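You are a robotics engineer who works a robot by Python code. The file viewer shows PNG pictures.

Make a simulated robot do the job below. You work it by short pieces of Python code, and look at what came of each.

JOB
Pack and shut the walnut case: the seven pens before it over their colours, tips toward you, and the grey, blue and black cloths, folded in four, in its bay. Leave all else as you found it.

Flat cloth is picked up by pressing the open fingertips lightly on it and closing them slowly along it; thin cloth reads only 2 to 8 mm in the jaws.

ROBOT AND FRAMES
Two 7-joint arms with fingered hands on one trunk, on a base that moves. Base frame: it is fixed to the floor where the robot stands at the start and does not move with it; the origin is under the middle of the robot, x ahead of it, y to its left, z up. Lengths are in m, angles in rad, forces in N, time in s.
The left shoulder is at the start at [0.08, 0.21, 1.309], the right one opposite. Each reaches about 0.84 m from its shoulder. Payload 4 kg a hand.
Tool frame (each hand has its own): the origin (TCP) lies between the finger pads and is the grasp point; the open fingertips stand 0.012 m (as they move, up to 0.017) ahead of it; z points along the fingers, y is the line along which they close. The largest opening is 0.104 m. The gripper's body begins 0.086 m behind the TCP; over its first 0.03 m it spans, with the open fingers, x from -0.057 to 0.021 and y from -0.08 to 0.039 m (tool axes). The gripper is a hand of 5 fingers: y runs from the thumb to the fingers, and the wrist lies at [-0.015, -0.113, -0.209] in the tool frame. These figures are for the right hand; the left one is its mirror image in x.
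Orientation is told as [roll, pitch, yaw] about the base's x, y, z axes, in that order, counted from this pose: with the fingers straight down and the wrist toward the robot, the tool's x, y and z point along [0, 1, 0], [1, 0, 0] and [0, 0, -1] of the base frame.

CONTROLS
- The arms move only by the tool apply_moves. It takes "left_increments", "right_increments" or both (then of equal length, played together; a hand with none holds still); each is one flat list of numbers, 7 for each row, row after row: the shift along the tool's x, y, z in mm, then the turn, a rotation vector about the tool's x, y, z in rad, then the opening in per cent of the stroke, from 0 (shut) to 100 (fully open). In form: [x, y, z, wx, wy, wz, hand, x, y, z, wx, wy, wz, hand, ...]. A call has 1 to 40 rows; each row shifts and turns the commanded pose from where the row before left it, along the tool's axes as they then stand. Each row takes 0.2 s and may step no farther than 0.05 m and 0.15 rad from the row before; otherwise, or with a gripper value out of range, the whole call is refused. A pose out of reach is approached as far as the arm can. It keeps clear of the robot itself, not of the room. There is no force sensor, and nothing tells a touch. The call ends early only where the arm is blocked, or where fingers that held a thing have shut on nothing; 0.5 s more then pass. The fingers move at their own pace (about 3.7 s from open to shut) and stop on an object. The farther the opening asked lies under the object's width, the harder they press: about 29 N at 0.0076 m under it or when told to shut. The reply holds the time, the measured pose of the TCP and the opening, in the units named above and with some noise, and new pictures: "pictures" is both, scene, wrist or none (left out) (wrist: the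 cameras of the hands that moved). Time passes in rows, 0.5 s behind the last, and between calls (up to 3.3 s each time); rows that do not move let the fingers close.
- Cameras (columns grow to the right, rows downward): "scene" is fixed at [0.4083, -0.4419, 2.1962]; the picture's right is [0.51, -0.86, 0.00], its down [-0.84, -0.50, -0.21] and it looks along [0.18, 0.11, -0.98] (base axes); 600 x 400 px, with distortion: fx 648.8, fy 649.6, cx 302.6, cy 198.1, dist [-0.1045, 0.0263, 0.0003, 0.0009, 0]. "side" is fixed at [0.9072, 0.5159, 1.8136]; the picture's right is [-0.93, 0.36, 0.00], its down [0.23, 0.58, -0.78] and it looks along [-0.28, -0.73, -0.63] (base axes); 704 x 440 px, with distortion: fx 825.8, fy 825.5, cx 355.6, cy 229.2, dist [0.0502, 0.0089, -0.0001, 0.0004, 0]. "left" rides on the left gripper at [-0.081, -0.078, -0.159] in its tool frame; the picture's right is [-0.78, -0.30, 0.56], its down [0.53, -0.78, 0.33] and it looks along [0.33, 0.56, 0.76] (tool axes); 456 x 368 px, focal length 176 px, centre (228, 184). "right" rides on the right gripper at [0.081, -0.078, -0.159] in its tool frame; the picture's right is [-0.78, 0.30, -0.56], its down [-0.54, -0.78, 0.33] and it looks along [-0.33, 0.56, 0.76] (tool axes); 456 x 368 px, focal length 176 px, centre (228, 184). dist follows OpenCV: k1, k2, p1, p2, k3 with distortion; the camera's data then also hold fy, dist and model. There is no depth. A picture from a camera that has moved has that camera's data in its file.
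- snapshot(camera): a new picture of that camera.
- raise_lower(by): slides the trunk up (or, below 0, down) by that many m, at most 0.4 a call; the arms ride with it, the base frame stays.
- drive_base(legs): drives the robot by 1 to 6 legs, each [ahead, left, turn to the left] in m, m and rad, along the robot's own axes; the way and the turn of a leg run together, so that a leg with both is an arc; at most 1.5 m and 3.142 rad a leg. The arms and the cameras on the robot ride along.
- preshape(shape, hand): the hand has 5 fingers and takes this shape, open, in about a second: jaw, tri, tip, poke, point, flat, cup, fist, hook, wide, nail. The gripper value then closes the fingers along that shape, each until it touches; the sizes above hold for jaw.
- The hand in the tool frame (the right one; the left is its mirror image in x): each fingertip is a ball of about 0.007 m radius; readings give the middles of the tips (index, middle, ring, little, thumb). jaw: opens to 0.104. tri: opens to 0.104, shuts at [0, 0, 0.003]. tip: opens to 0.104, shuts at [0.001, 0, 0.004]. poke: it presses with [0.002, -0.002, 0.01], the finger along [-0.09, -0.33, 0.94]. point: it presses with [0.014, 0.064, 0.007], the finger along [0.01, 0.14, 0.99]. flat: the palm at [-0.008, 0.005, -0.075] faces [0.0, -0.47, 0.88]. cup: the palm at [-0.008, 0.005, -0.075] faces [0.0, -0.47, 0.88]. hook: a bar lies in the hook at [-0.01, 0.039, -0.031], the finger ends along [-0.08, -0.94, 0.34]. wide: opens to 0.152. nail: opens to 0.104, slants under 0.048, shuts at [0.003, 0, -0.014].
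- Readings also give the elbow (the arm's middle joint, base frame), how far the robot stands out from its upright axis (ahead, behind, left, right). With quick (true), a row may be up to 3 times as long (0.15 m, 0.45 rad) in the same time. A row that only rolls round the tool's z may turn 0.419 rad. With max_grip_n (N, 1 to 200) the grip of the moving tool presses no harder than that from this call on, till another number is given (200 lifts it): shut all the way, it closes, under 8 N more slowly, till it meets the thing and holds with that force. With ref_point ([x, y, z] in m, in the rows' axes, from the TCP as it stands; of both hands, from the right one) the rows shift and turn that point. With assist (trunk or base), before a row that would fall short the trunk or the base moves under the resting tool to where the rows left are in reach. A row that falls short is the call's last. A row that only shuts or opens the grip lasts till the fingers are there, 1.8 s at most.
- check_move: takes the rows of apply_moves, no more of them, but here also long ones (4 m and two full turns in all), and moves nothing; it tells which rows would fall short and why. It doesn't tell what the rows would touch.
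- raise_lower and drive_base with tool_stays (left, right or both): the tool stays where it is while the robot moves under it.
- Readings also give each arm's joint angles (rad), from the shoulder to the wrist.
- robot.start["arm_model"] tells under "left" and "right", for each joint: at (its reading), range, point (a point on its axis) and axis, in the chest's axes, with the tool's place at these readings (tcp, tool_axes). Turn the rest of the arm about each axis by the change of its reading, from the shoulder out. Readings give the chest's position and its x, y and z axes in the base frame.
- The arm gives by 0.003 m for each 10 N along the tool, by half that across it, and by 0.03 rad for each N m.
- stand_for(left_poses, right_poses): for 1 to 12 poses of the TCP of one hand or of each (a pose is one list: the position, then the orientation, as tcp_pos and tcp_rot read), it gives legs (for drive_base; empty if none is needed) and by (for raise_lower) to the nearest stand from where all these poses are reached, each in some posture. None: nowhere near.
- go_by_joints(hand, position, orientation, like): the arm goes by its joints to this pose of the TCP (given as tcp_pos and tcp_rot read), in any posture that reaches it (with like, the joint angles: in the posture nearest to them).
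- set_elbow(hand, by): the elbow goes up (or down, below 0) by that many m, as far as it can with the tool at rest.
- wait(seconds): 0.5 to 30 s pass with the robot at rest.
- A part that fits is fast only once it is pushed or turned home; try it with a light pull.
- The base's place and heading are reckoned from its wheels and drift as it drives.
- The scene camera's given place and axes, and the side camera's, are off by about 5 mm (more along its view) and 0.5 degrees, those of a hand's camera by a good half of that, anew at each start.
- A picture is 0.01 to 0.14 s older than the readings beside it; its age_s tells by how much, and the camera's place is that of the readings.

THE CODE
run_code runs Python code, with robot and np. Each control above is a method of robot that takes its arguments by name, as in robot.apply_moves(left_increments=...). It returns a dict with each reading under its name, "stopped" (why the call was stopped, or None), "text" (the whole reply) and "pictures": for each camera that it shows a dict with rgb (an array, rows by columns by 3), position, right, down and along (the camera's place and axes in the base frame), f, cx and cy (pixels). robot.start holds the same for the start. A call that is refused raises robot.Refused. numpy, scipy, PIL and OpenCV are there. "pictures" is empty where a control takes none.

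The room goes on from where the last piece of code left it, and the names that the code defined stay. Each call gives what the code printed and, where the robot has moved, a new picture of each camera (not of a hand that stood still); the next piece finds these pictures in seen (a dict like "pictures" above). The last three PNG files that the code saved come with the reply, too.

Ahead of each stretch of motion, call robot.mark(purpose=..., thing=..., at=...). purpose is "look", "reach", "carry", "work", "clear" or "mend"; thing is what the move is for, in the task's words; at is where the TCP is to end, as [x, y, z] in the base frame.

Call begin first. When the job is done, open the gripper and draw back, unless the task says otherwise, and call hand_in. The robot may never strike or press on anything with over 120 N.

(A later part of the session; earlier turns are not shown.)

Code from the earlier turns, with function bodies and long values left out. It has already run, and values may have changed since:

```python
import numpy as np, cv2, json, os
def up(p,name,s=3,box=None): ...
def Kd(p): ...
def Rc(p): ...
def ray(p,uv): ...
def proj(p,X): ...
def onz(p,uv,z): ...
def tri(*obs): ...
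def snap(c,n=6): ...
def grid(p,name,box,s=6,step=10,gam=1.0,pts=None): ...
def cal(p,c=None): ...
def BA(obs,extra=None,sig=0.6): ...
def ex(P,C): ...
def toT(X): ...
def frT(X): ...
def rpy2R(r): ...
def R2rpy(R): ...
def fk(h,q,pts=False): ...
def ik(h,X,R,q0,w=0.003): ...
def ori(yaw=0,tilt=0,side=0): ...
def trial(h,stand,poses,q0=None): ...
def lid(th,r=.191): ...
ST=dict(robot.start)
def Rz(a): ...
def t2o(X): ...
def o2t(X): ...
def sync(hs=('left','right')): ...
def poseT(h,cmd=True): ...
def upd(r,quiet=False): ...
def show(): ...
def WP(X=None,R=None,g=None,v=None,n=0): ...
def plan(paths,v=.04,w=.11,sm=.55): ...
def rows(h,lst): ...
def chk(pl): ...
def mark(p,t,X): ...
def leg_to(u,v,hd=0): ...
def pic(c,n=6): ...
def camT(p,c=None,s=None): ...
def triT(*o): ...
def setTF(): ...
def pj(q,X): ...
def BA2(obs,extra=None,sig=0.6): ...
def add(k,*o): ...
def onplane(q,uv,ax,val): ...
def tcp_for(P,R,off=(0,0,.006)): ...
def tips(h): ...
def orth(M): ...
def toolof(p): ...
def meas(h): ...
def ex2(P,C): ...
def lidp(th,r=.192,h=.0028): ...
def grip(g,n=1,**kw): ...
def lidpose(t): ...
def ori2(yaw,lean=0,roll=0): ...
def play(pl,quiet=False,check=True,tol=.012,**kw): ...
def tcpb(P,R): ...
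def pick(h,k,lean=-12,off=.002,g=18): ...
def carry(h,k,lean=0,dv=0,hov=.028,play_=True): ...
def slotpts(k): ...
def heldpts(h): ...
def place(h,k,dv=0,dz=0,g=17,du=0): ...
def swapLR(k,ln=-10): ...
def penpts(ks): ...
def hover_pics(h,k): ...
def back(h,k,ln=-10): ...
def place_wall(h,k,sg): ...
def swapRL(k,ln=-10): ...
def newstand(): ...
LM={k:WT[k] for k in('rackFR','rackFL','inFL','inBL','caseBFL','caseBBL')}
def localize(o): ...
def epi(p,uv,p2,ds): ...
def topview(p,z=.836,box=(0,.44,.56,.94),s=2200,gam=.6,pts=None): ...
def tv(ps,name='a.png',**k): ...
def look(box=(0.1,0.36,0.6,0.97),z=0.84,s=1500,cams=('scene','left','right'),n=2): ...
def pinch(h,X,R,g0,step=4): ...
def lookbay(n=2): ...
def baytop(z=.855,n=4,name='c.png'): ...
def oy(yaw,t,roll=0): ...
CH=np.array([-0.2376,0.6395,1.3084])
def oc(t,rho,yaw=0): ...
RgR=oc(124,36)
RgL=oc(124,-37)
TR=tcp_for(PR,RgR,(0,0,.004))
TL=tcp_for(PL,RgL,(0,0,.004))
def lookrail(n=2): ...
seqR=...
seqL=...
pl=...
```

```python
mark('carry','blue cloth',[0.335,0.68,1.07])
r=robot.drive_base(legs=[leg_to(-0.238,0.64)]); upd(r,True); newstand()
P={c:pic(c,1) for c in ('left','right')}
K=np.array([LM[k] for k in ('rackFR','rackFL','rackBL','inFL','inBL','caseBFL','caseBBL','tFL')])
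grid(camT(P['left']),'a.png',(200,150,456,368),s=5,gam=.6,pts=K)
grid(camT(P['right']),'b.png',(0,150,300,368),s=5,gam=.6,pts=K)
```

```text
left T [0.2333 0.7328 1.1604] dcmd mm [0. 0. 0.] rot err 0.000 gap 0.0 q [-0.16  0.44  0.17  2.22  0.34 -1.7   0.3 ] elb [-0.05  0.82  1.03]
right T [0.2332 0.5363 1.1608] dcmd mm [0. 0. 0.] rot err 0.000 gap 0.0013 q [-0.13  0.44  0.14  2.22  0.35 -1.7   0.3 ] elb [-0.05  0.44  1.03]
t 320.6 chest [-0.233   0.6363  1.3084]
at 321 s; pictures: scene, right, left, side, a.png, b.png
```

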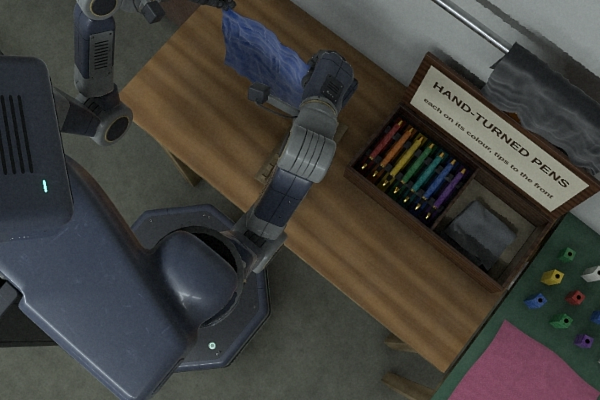

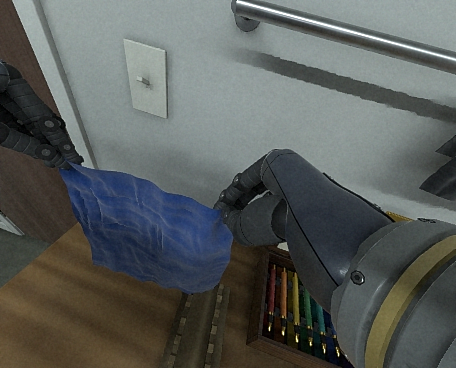

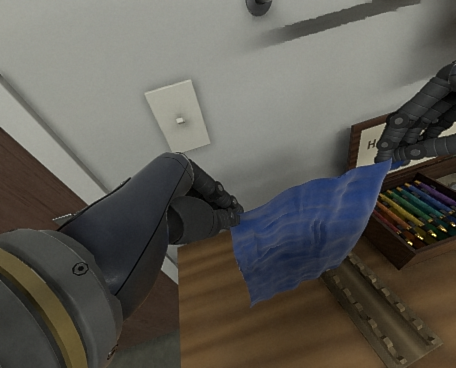

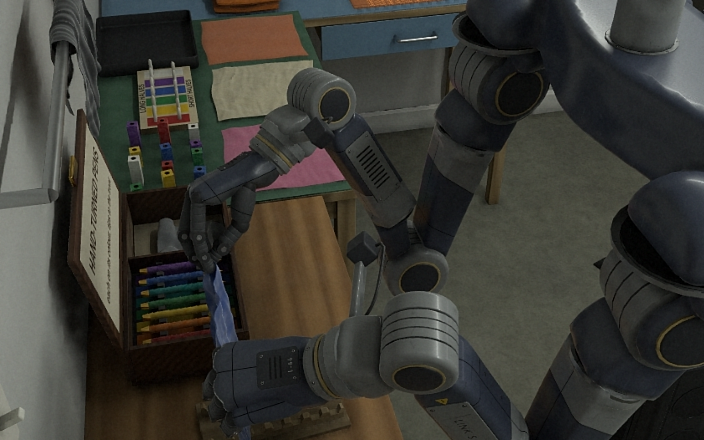

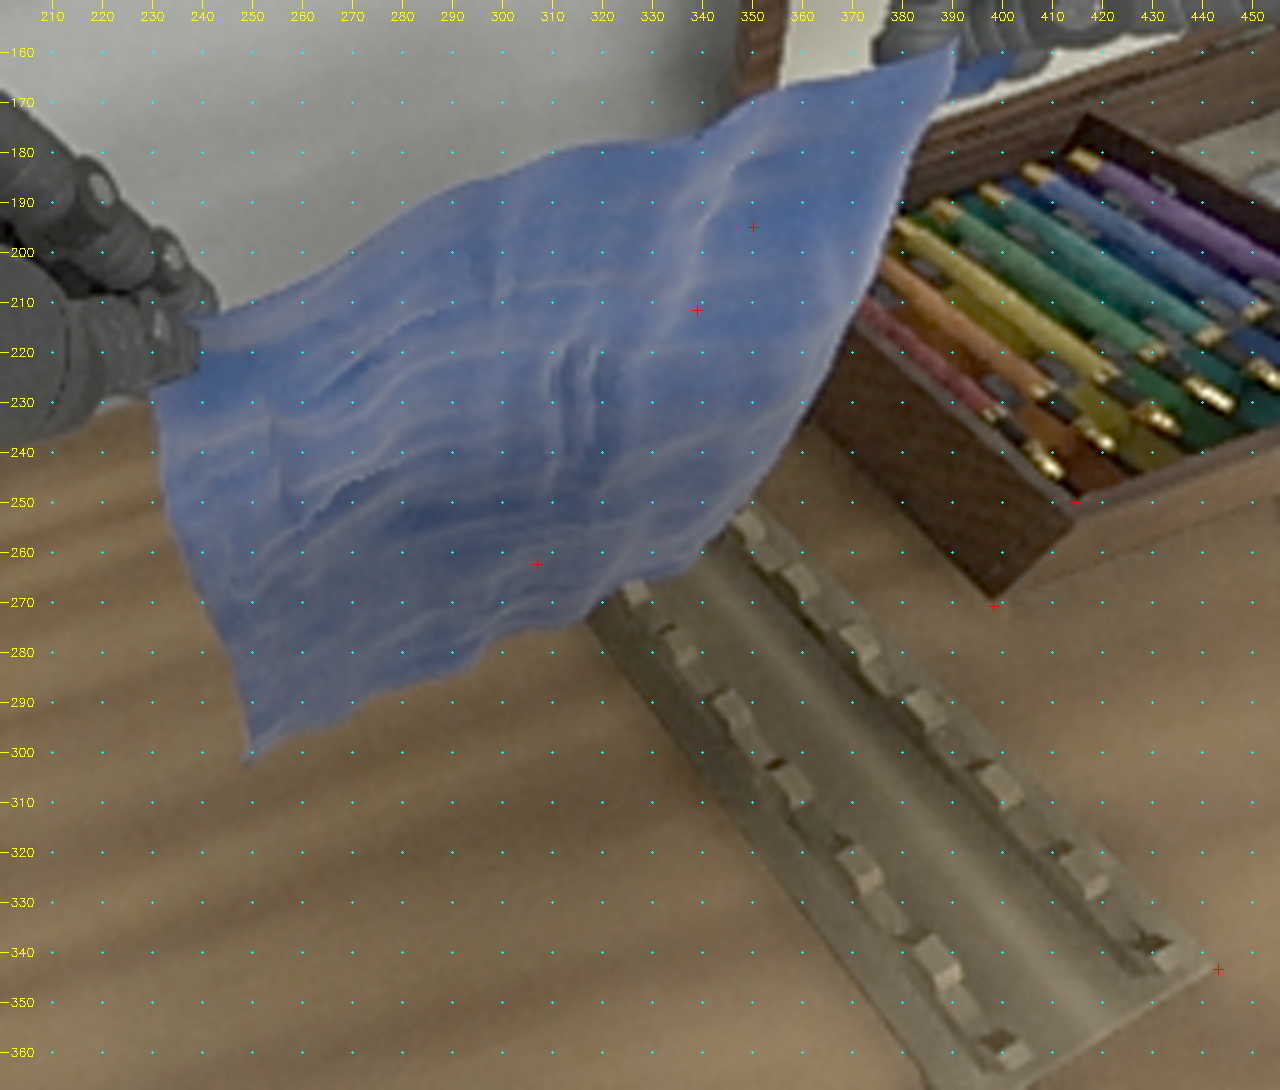

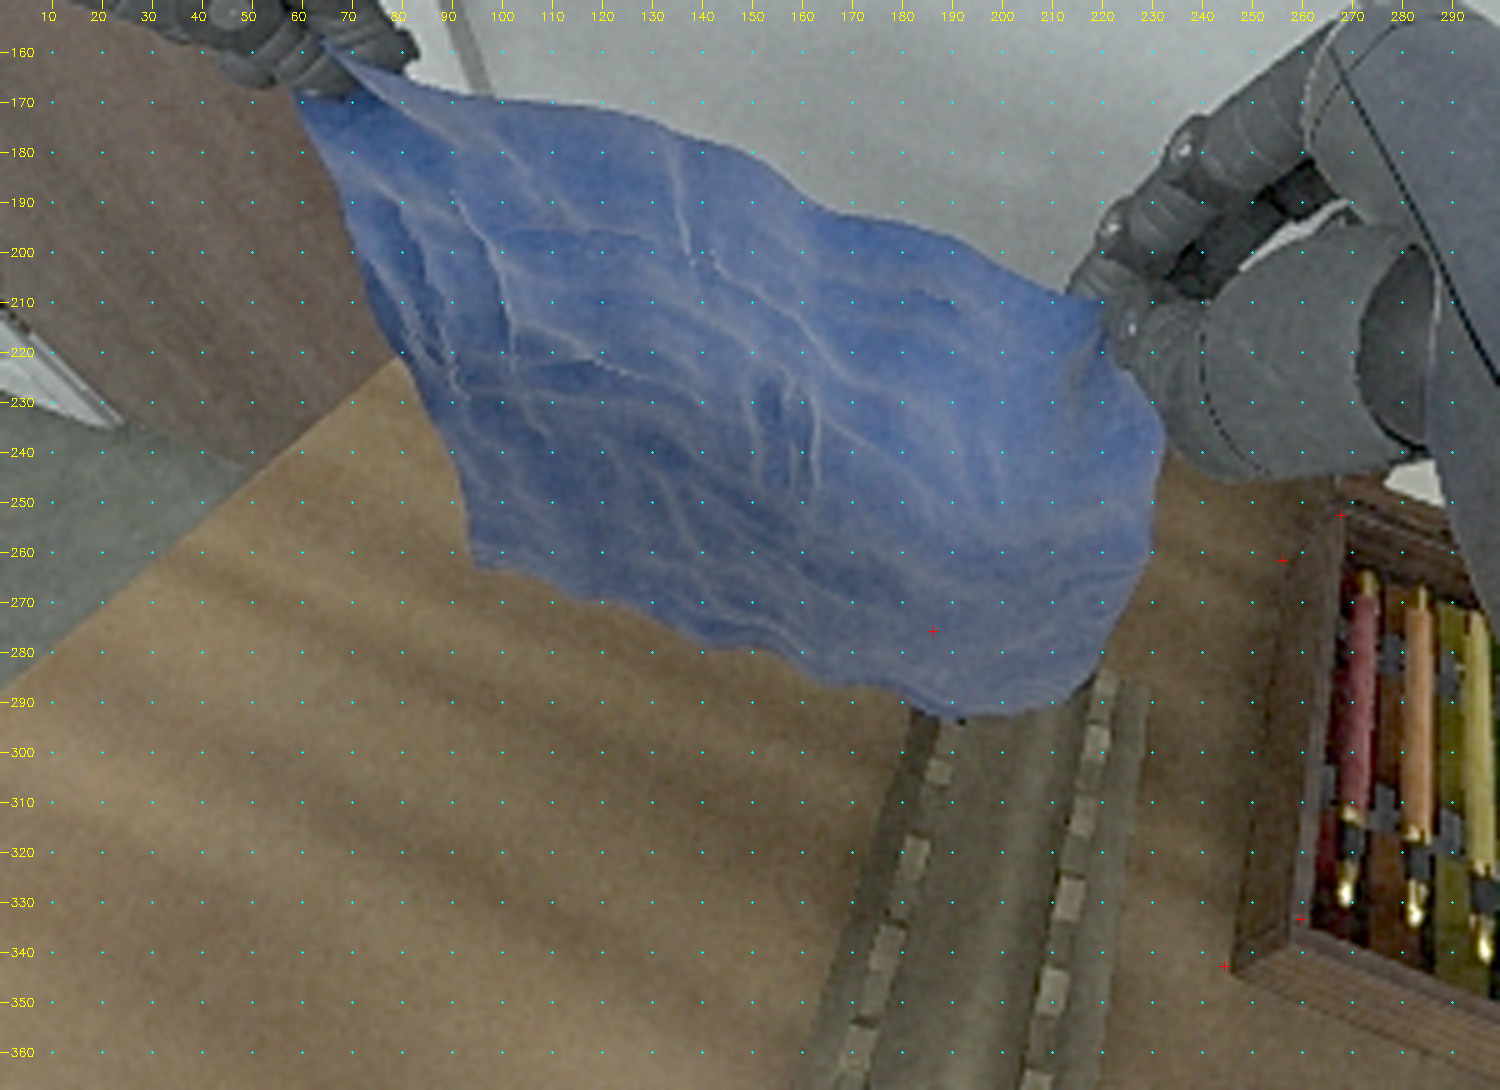

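```python
L,Rr=P['left'],P['right']
localize([(L,LM['caseBFL'],(398.3,269.5)),(L,LM['rackFR'],(442,342.3)),(L,LM['inFL'],(414.5,249.2)),(Rr,LM['caseBFL'],(245.8,344)),(Rr,LM['inFL'],(261.3,335))])
P={c:pic(c,1) for c in ('left','right','side','scene')}; L,Rr=P['left'],P['right']
print(triT((L,(248.7,302.5)),(Rr,(94,262.5))))
for uv in [(140,279),(163,286),(190,293),(205,292),(215,288),(228,265),(232,238)]:
    print(uv); epi(Rr,uv,[L,P['side']],[0.24,0.30,0.36,0.40] if uv[1]>260 else [0.2,0.22,0.25])
grid(camT(P['side']),'a.png',(170,240,290,440),s=6,gam=.6)
grid(camT(P['left']),'b.png',(220,140,420,320),s=6,gam=.6)
```

```text
shift [-0.0208 -0.0078  0.0028] res [ 0.6  0.7  0.3  0.2  0.9  0.3 -0.2 -1.  -0.1 -1.4]
(array([0.2058, 0.7524, 0.9251]), [array([0.7, 2. ]), array([ 1.2, -1.7])])
(140, 279)
[0.165 0.602 1.091] [[371.9, 260.0], [280.8, 331.9]]
[0.179 0.62  1.035] [[337.6, 272.5], [274.2, 375.8]]
[0.193 0.638 0.98 ] [[314.4, 281.0], [267.9, 418.3]]
[0.202 0.65  0.943] [[302.7, 285.3], [263.7, 445.8]]
(163, 286)
[0.168 0.577 1.085] [[387.8, 252.0], [274.9, 321.1]]
[0.183 0.589 1.028] [[354.9, 264.0], [267.2, 361.4]]
[0.198 0.6   0.971] [[332.7, 272.1], [259.9, 400.0]]
[0.208 0.608 0.933] [[321.5, 276.2], [255.2, 424.8]]
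(190, 293)
[0.173 0.546 1.082] [[407.2, 241.3], [267.8, 306.2]]
[0.189 0.55  1.025] [[375.6, 252.9], [258.9, 342.1]]
[0.205 0.554 0.967] [[354.2, 260.6], [250.4, 376.2]]
[0.215 0.556 0.928] [[343.4, 264.6], [245.0, 397.9]]
(205, 292)
[0.179 0.53  1.084] [[414.4, 232.1], [261.1, 297.7]]
[0.197 0.53  1.026] [[383.5, 243.3], [250.8, 331.5]]
[0.214 0.53  0.969] [[362.6, 250.9], [241.1, 363.3]]
[0.226 0.53  0.931] [[352.1, 254.7], [235.0, 383.5]]
(215, 288)
[0.186 0.521 1.086] [[416.5, 223.9], [254.5, 292.2]]
[0.205 0.518 1.029] [[386.2, 234.8], [242.8, 324.6]]
[0.225 0.516 0.973] [[365.7, 242.2], [231.9, 355.0]]
[0.238 0.514 0.935] [[355.4, 245.9], [224.9, 374.4]]
(228, 265)
[0.212 0.515 1.097] [[404.4, 201.8], [232.7, 285.7]]
[0.238 0.51  1.043] [[375.7, 211.9], [216.4, 316.9]]
[0.264 0.506 0.989] [[356.3, 218.8], [200.9, 346.5]]
[0.281 0.503 0.953] [[346.5, 222.3], [191.1, 365.2]]
(232, 238)
[0.218 0.522 1.146] [[412.5, 172.0], [224.7, 261.3]]
[0.229 0.521 1.129] [[397.7, 177.2], [217.1, 272.3]]
[0.246 0.52  1.104] [[379.8, 183.4], [205.9, 288.5]]
at 322 s; pictures: a.png, b.png
```

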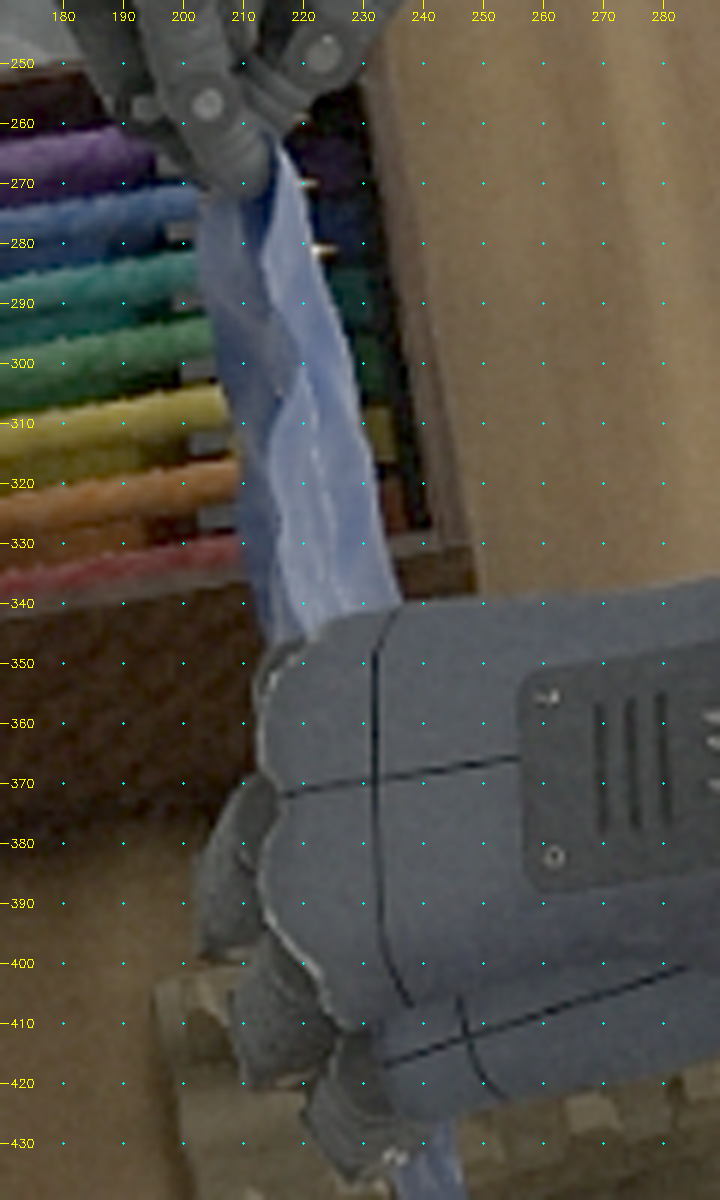

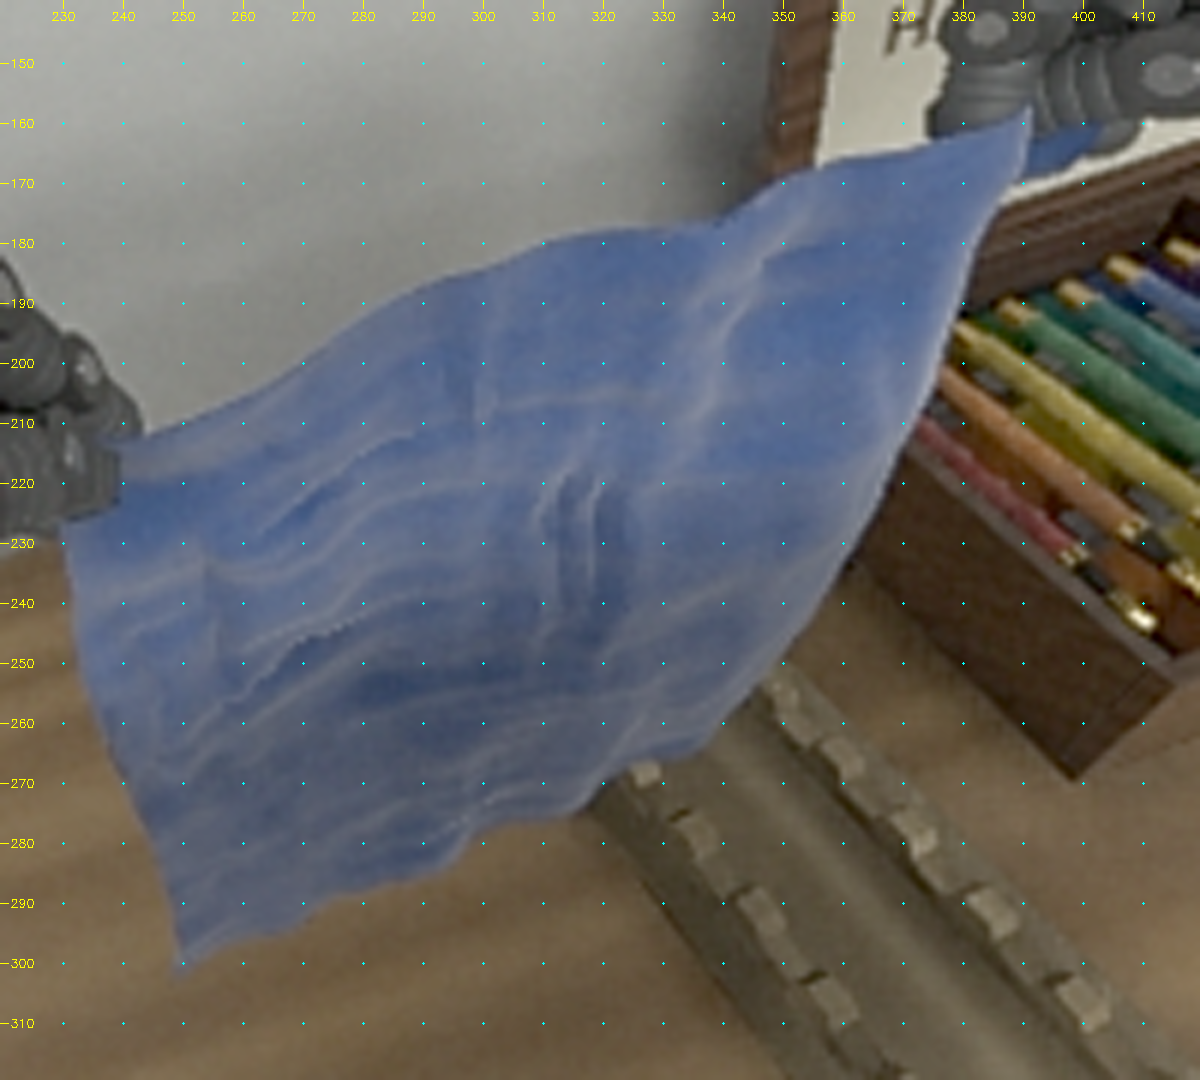

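```python
show()
VR,VL=0.668,0.866
def both(lst,vr=None,vl=None):
    o={'right':[],'left':[]}
    for u,z,t,rho,v in lst:
        o['right'].append(WP([u,vr or VR,z],oc(t,rho,-8),g=0,v=v)); o['left'].append(WP([u,vl or VL,z],oc(t,-rho),g=0,v=v))
    return o
mark('carry','blue cloth',[0.13,VR,0.89])
pl=plan(both([(0.335,1.115,5,22,.025),(0.352,1.085,0,20,.012),(0.345,1.066,0,20,.008),(0.30,1.02,5,20,.015),(0.22,0.955,15,20,.018),(0.14,0.895,25,20,.016)]))
chk(pl)
for h in pl: trial(h,o2t(ST['chest_pos']) if 'chest_pos' in ST else CH,[(X,R) for X,R,g in pl[h][::6]+pl[h][-1:]],np.array(ST[h+'_joint angles']))
```

```text
left T [0.2261 0.7359 1.1604] dcmd mm [0. 0. 0.] rot err 0.000 gap 0.0 q [-0.16  0.44  0.17  2.22  0.34 -1.7   0.3 ] elb [-0.06  0.82  1.03]
right T [0.2301 0.5396 1.1608] dcmd mm [0. 0. 0.] rot err 0.000 gap 0.0013 q [-0.13  0.44  0.14  2.22  0.35 -1.7   0.3 ] elb [-0.05  0.44  1.03]
t 320.6 chest [-0.238   0.6298  1.3084]
31 rows: every row is in reach
left fingertips at the last pose, as now bent (base frame): [[0.767, 0.086, 0.895], [0.765, 0.103, 0.887], [0.768, 0.121, 0.885], [0.771, 0.139, 0.892], [0.762, 0.095, 0.892]]
right fingertips at the last pose, as now bent (base frame): [[0.738, -0.093, 0.896], [0.738, -0.11, 0.891], [0.727, -0.124, 0.887], [0.721, -0.142, 0.893], [0.733, -0.102, 0.899]]
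right [0.234 0.545 1.159] err 0.0000 [-0.11  0.45  0.12  2.18  0.37 -1.69  0.3 ] elbow [-0.05  0.45  1.03] wrist [0.08 0.43 1.3 ]
right [0.32  0.649 1.122] err 0.0001 [-0.35  0.68 -0.06  1.71 -0.03 -1.54  0.63] elbow [0.   0.49 1.06] wrist [0.18 0.57 1.29]
right [0.346 0.668 1.07 ] err 0.0000 [-0.38  0.72 -0.06  1.47 -0.06 -1.47  0.68] elbow [0.01 0.5  1.07] wrist [0.22 0.6  1.26]
right [0.285 0.668 1.008] err 0.0000 [-0.43  0.38 -0.12  1.7  -0.2  -1.28  0.77] elbow [-0.07  0.47  1.02] wrist [0.14 0.6  1.18]
right [0.204 0.668 0.943] err 0.0001 [-0.52 -0.04 -0.22  1.82 -0.58 -0.95  1.08] elbow [-0.18  0.41  1.01] wrist [0.03 0.61 1.09]
right [0.14  0.668 0.895] err 0.0001 [-0.62 -0.27 -0.31  1.75 -1.11 -0.81  1.59] elbow [-0.24  0.37  1.02] wrist [-0.05  0.61  1.02]
right [0.14  0.668 0.895] err 0.0000 [-0.62 -0.27 -0.32  1.75 -1.11 -0.81  1.59] elbow [-0.24  0.37  1.02] wrist [-0.05  0.61  1.02]
left [0.23  0.741 1.159] err 0.0000 [-0.15  0.44  0.15  2.21  0.32 -1.7   0.31] elbow [-0.05  0.83  1.03] wrist [0.07 0.85 1.3 ]
left [0.319 0.847 1.122] err 0.0001 [ 0.12  0.67  0.19  1.74  0.41 -1.71  0.02] elbow [0.01 0.87 1.06] wrist [0.19 0.94 1.29]
left [0.346 0.866 1.07 ] err 0.0000 [ 0.16  0.7   0.14  1.52  0.36 -1.63 -0.04] elbow [0.02 0.88 1.07] wrist [0.23 0.95 1.26]
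left [0.285 0.866 1.008] err 0.0000 [ 0.18  0.32  0.17  1.77  0.47 -1.44 -0.16] elbow [-0.08  0.86  1.02] wrist [0.15 0.95 1.18]
left [0.204 0.866 0.943] err 0.0001 [ 0.23 -0.16  0.21  1.92  0.76 -1.06 -0.49] elbow [-0.22  0.83  1.02] wrist [0.04 0.95 1.09]
left [0.14  0.866 0.895] err 0.0001 [ 0.34 -0.46  0.22  1.86  1.22 -0.86 -1.04] elbow [-0.3   0.8   1.05] wrist [-0.04  0.95  1.02]
left [0.14  0.866 0.895] err 0.0000 [ 0.34 -0.46  0.22  1.86  1.22 -0.86 -1.05] elbow [-0.3   0.8   1.05] wrist [-0.04  0.95  1.02]
at 322 s; pictures: scene, side
```

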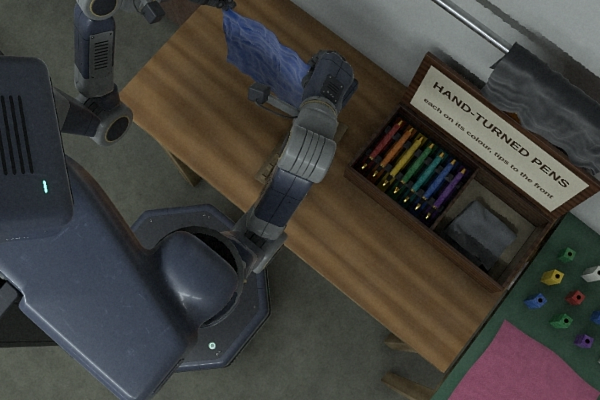

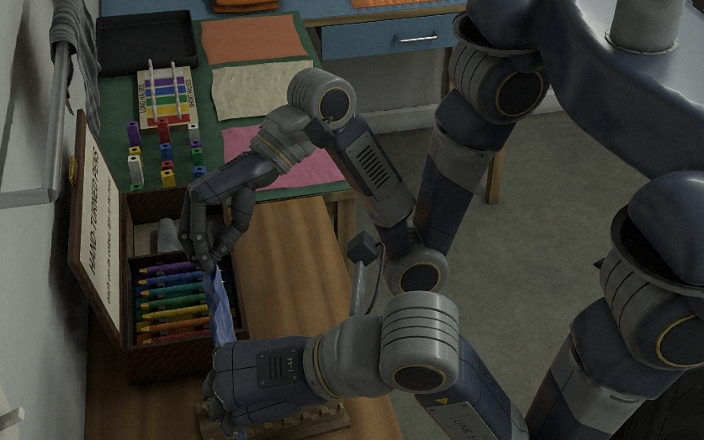

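```python
play(pl)
P=look(box=(0.04,0.44,0.56,0.96),z=0.838,s=1500,n=1)
```

```text
left T [0.1397 0.8664 0.8953] dcmd mm [-0.3  0.4  0.3] rot err 0.004 gap 0.0 q [ 0.18 -0.44  0.33  1.84  1.24 -0.84 -1.02] elb [-0.31  0.8   1.04]
right T [0.1408 0.6689 0.895 ] dcmd mm [0.8 0.9 0. ] rot err 0.004 gap 0.0005 q [-0.64 -0.24 -0.32  1.73 -1.11 -0.86  1.61] elb [-0.22  0.36  1.02]
t 329.4 chest [-0.2401  0.6286  1.3084]
at 330 s; pictures: scene, right, left, side, a.png, b.png
```

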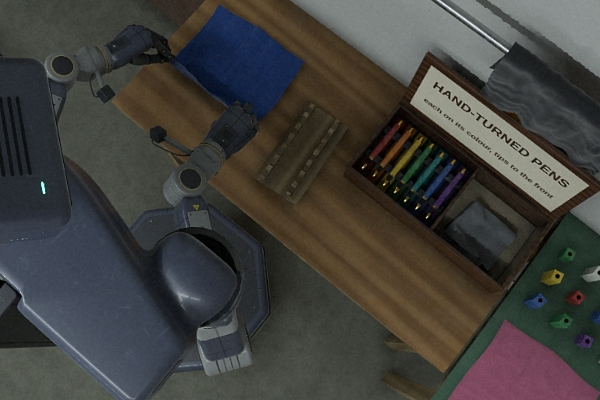

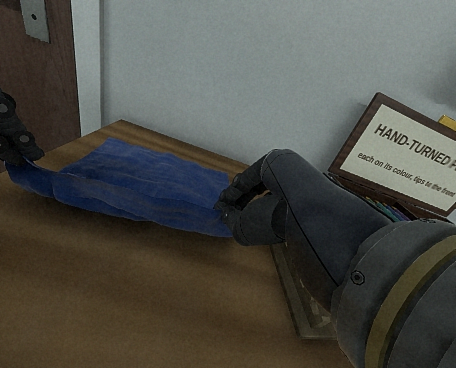

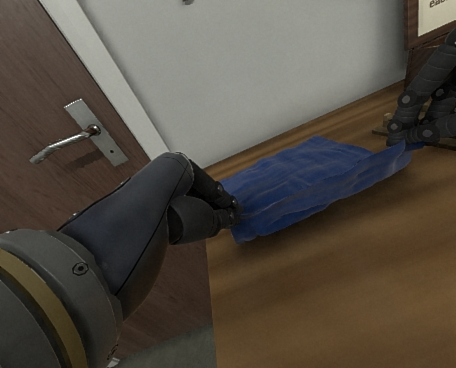

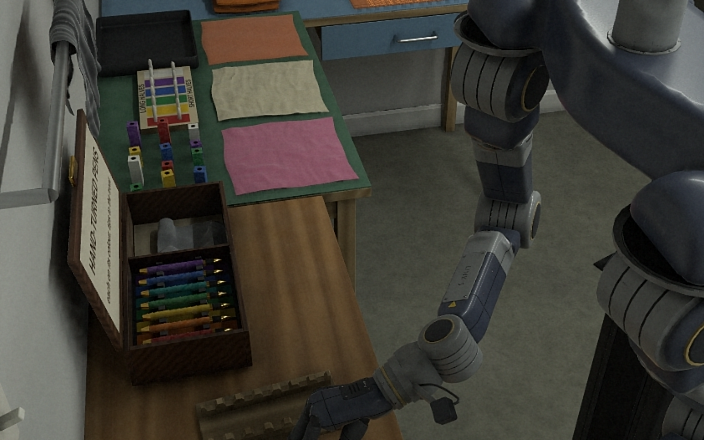

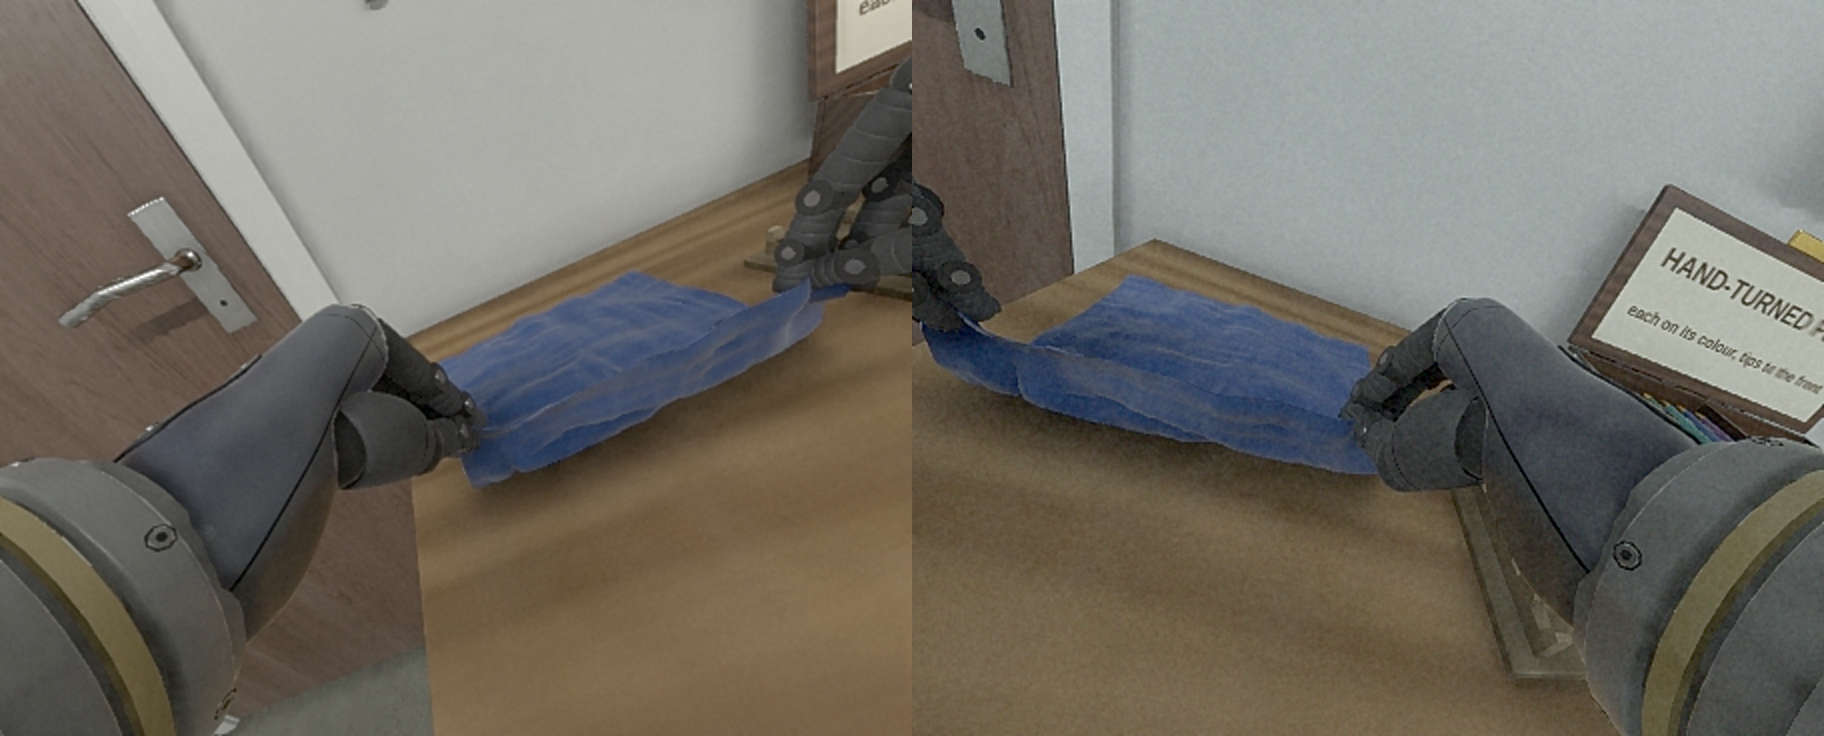

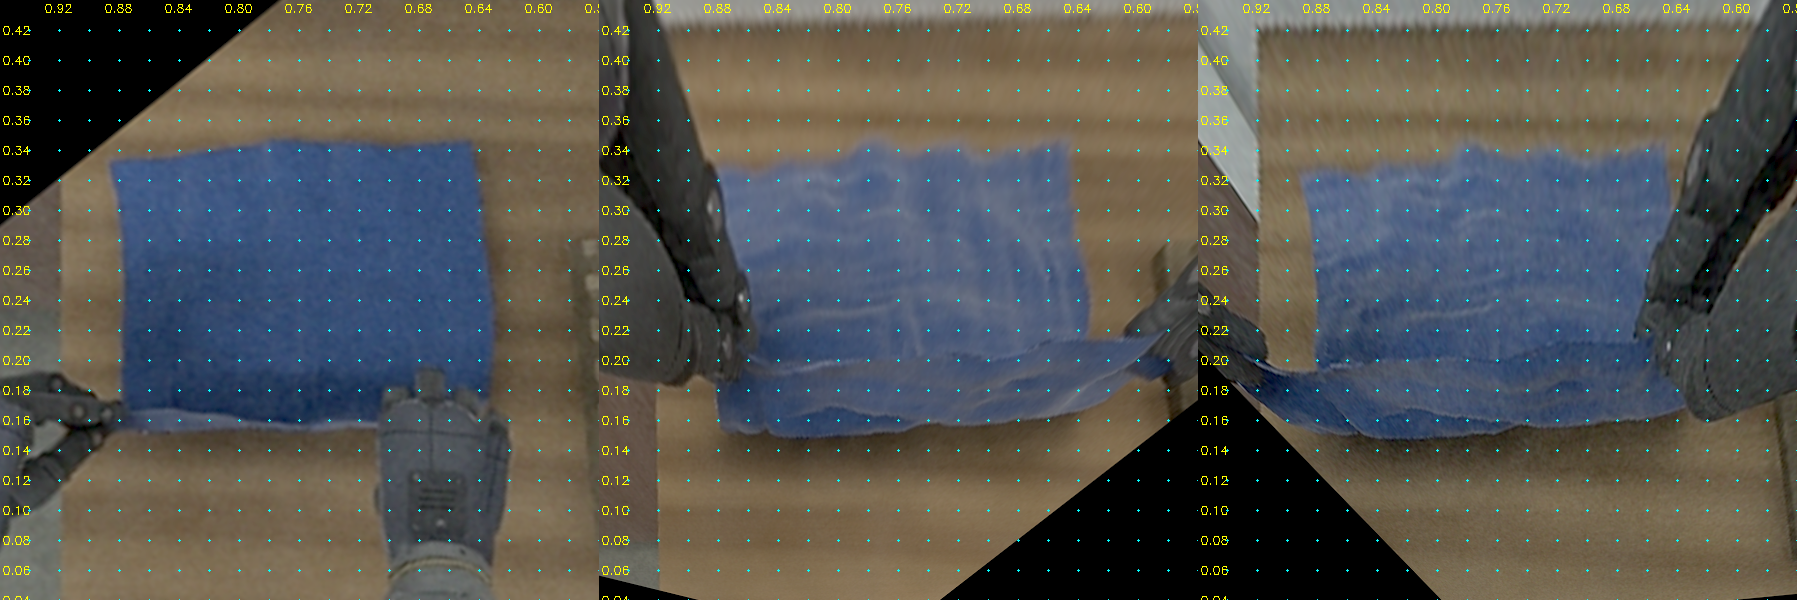

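```python
def foldpath(eL,eR,back=.026):
    o={'right':[],'left':[]}
    for h,(ue,ve),sg in (('left',eL,-1),('right',eR,1)):
        X0,_=poseT(h); u1=ue-back
        for f,z,t,rho,v in [(.28,.915,8,18,.018),(.68,.905,-12,16,.018),(.94,.877,-22,15,.012),(1,.861,-25,15,.008)]:
            o[h].append(WP([X0[0]+f*(u1-X0[0]),X0[1]+f*(ve-X0[1]),z],oc(t,sg*rho,-6 if h=='right' else 2),g=0,v=v))
    return o
mark('work','blue cloth',[0.32,0.675,0.861])
play(plan(foldpath((0.334,0.873),(0.345,0.675))))
P=look(box=(0.14,0.40,0.58,0.94),z=0.838,s=1700,n=2)
```

```text
left T [0.3086 0.8731 0.8608] dcmd mm [ 0.6  0.1 -0.2] rot err 0.007 gap 0.0 q [ 0.1   0.63  0.17  1.    0.15 -1.45 -0.12] elb [-0.    0.86  1.05]
right T [0.3197 0.6762 0.8608] dcmd mm [ 0.7  1.2 -0.2] rot err 0.005 gap 0.0005 q [-0.37  0.73 -0.03  0.84  0.09 -1.27  0.64] elb [0.01 0.49 1.07]
t 333.7 chest [-0.2373  0.629   1.3084]
at 334 s; pictures: scene, right, left, side, a.png, b.png
```

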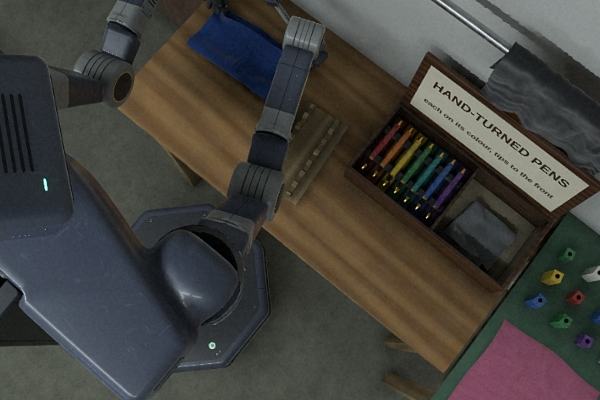

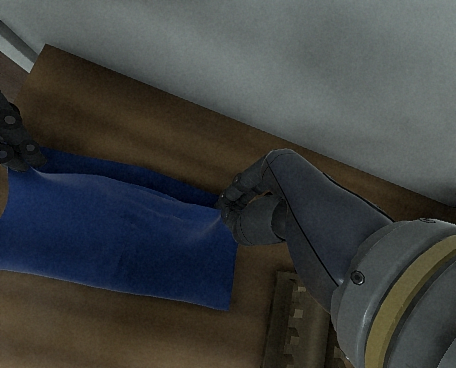

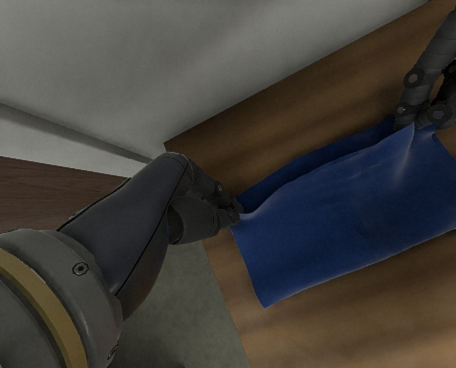

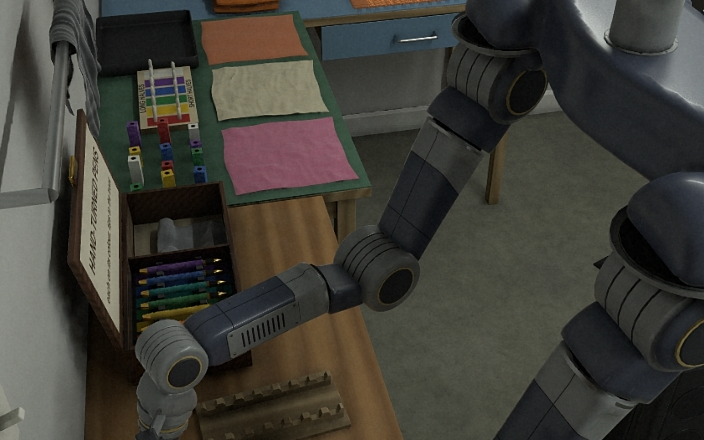

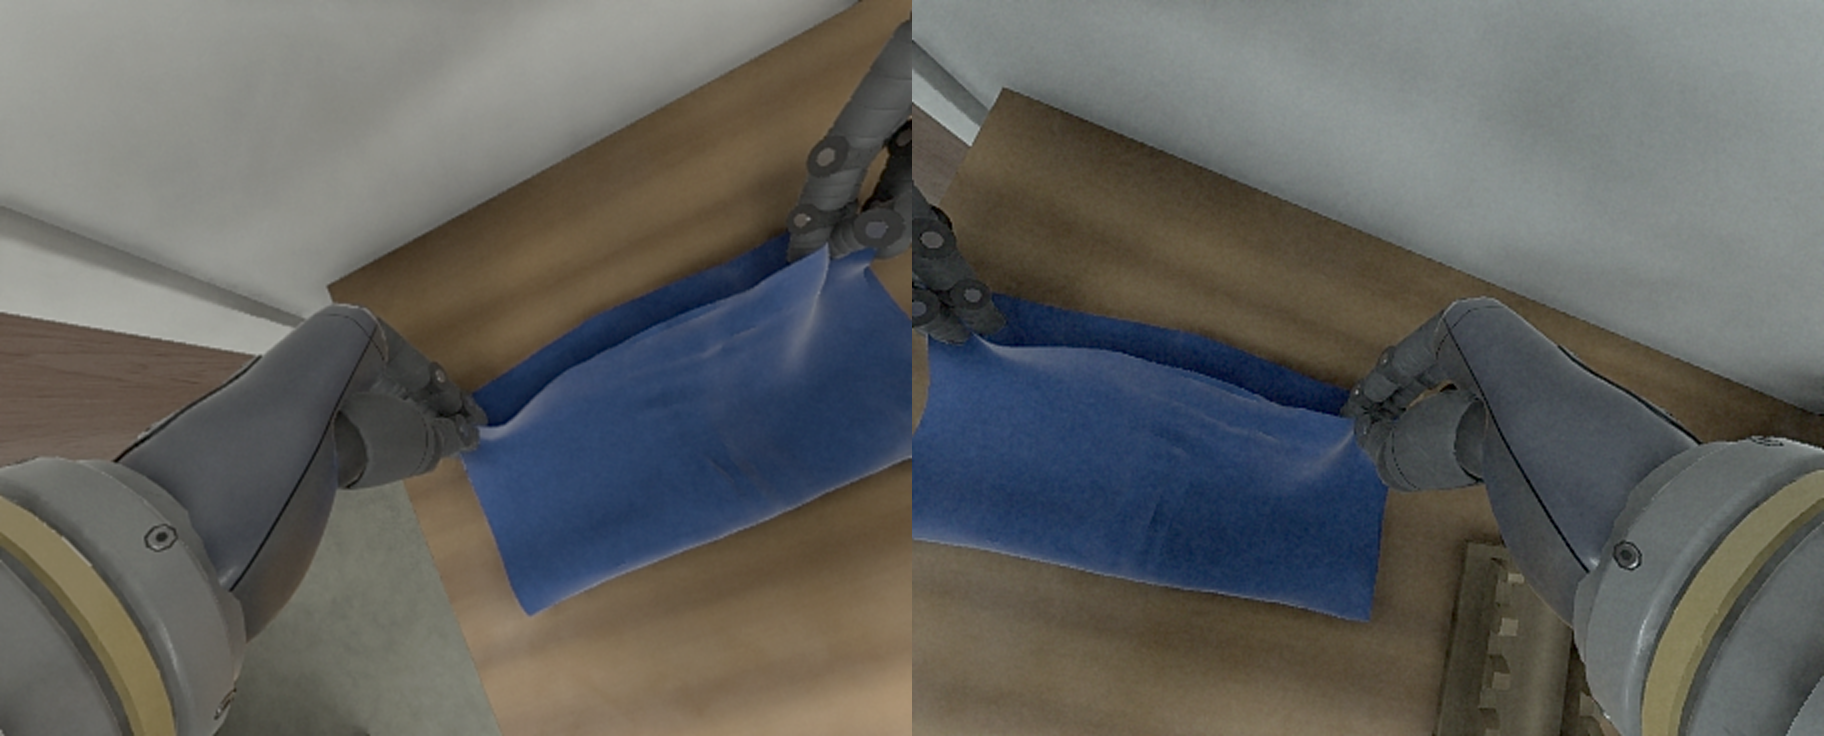

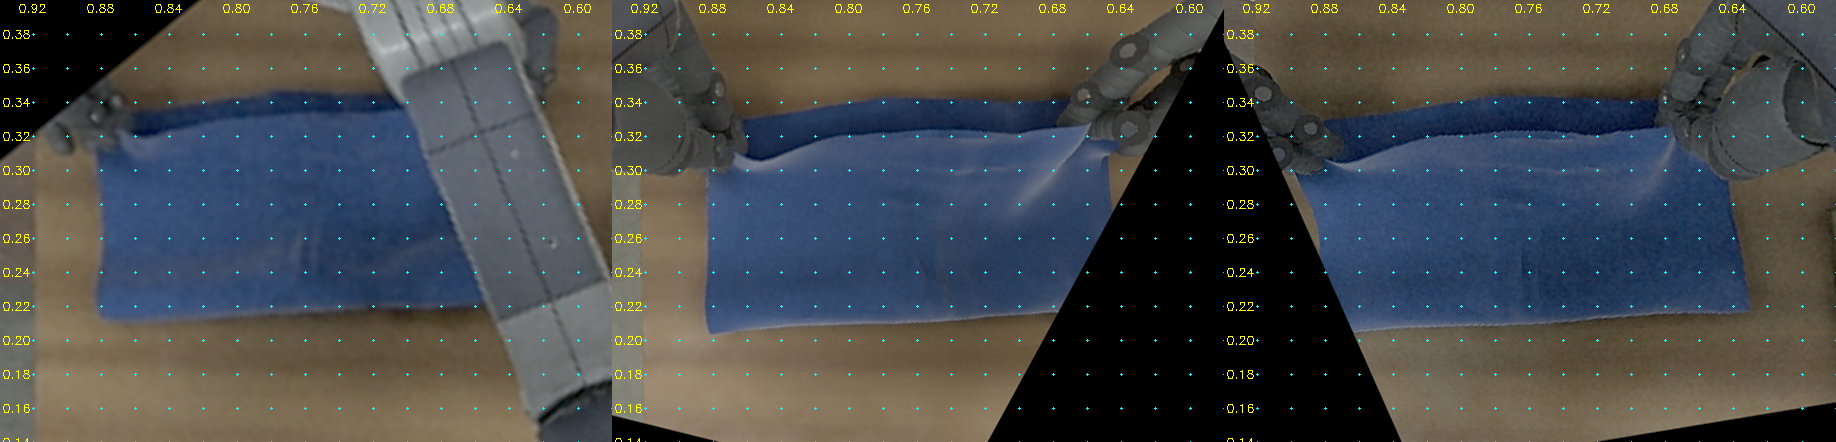

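```python
mark('clear','blue cloth',[0.35,0.68,0.905])
XL,RL=poseT('left'); XR,RR=poseT('right'); d=np.array([1,0.03,0])
play(plan({'left':[WP(XL+.012*d,g=0,v=.008),WP(g=22,n=4),WP(XL+.036*d+[0,0.006,0.0],oc(-15,-15,2),v=.012),WP(XL+.04*d+[0,0.012,0.05],oc(-5,-12,2),v=.025)],
           'right':[WP(XR+.011*d,g=0,v=.008),WP(g=22,n=4),WP(XR+.034*d+[0,-0.006,0.0],oc(-15,15,-6),v=.012),WP(XR+.036*d+[0,-0.004,0.05],oc(-5,12,0),v=.025)]}))
P=look(box=(0.14,0.40,0.58,0.94),z=0.839,s=1700,n=3)
```

```text
left T [0.3475 0.8858 0.9117] dcmd mm [-0.5 -0.4  0.7] rot err 0.003 gap 0.0239 q [ 0.09  0.53  0.18  1.26  0.22 -1.28 -0.2 ] elb [-0.03  0.85  1.04]
right T [0.3556 0.6736 0.9109] dcmd mm [ 0.6  1.5 -0.1] rot err 0.003 gap 0.0229 q [-0.36  0.64 -0.12  1.09 -0.04 -1.14  0.58] elb [-0.    0.48  1.06]
t 336.7 chest [-0.2372  0.6291  1.3084]
at 337 s; pictures: scene, right, left, side, a.png, b.png
```

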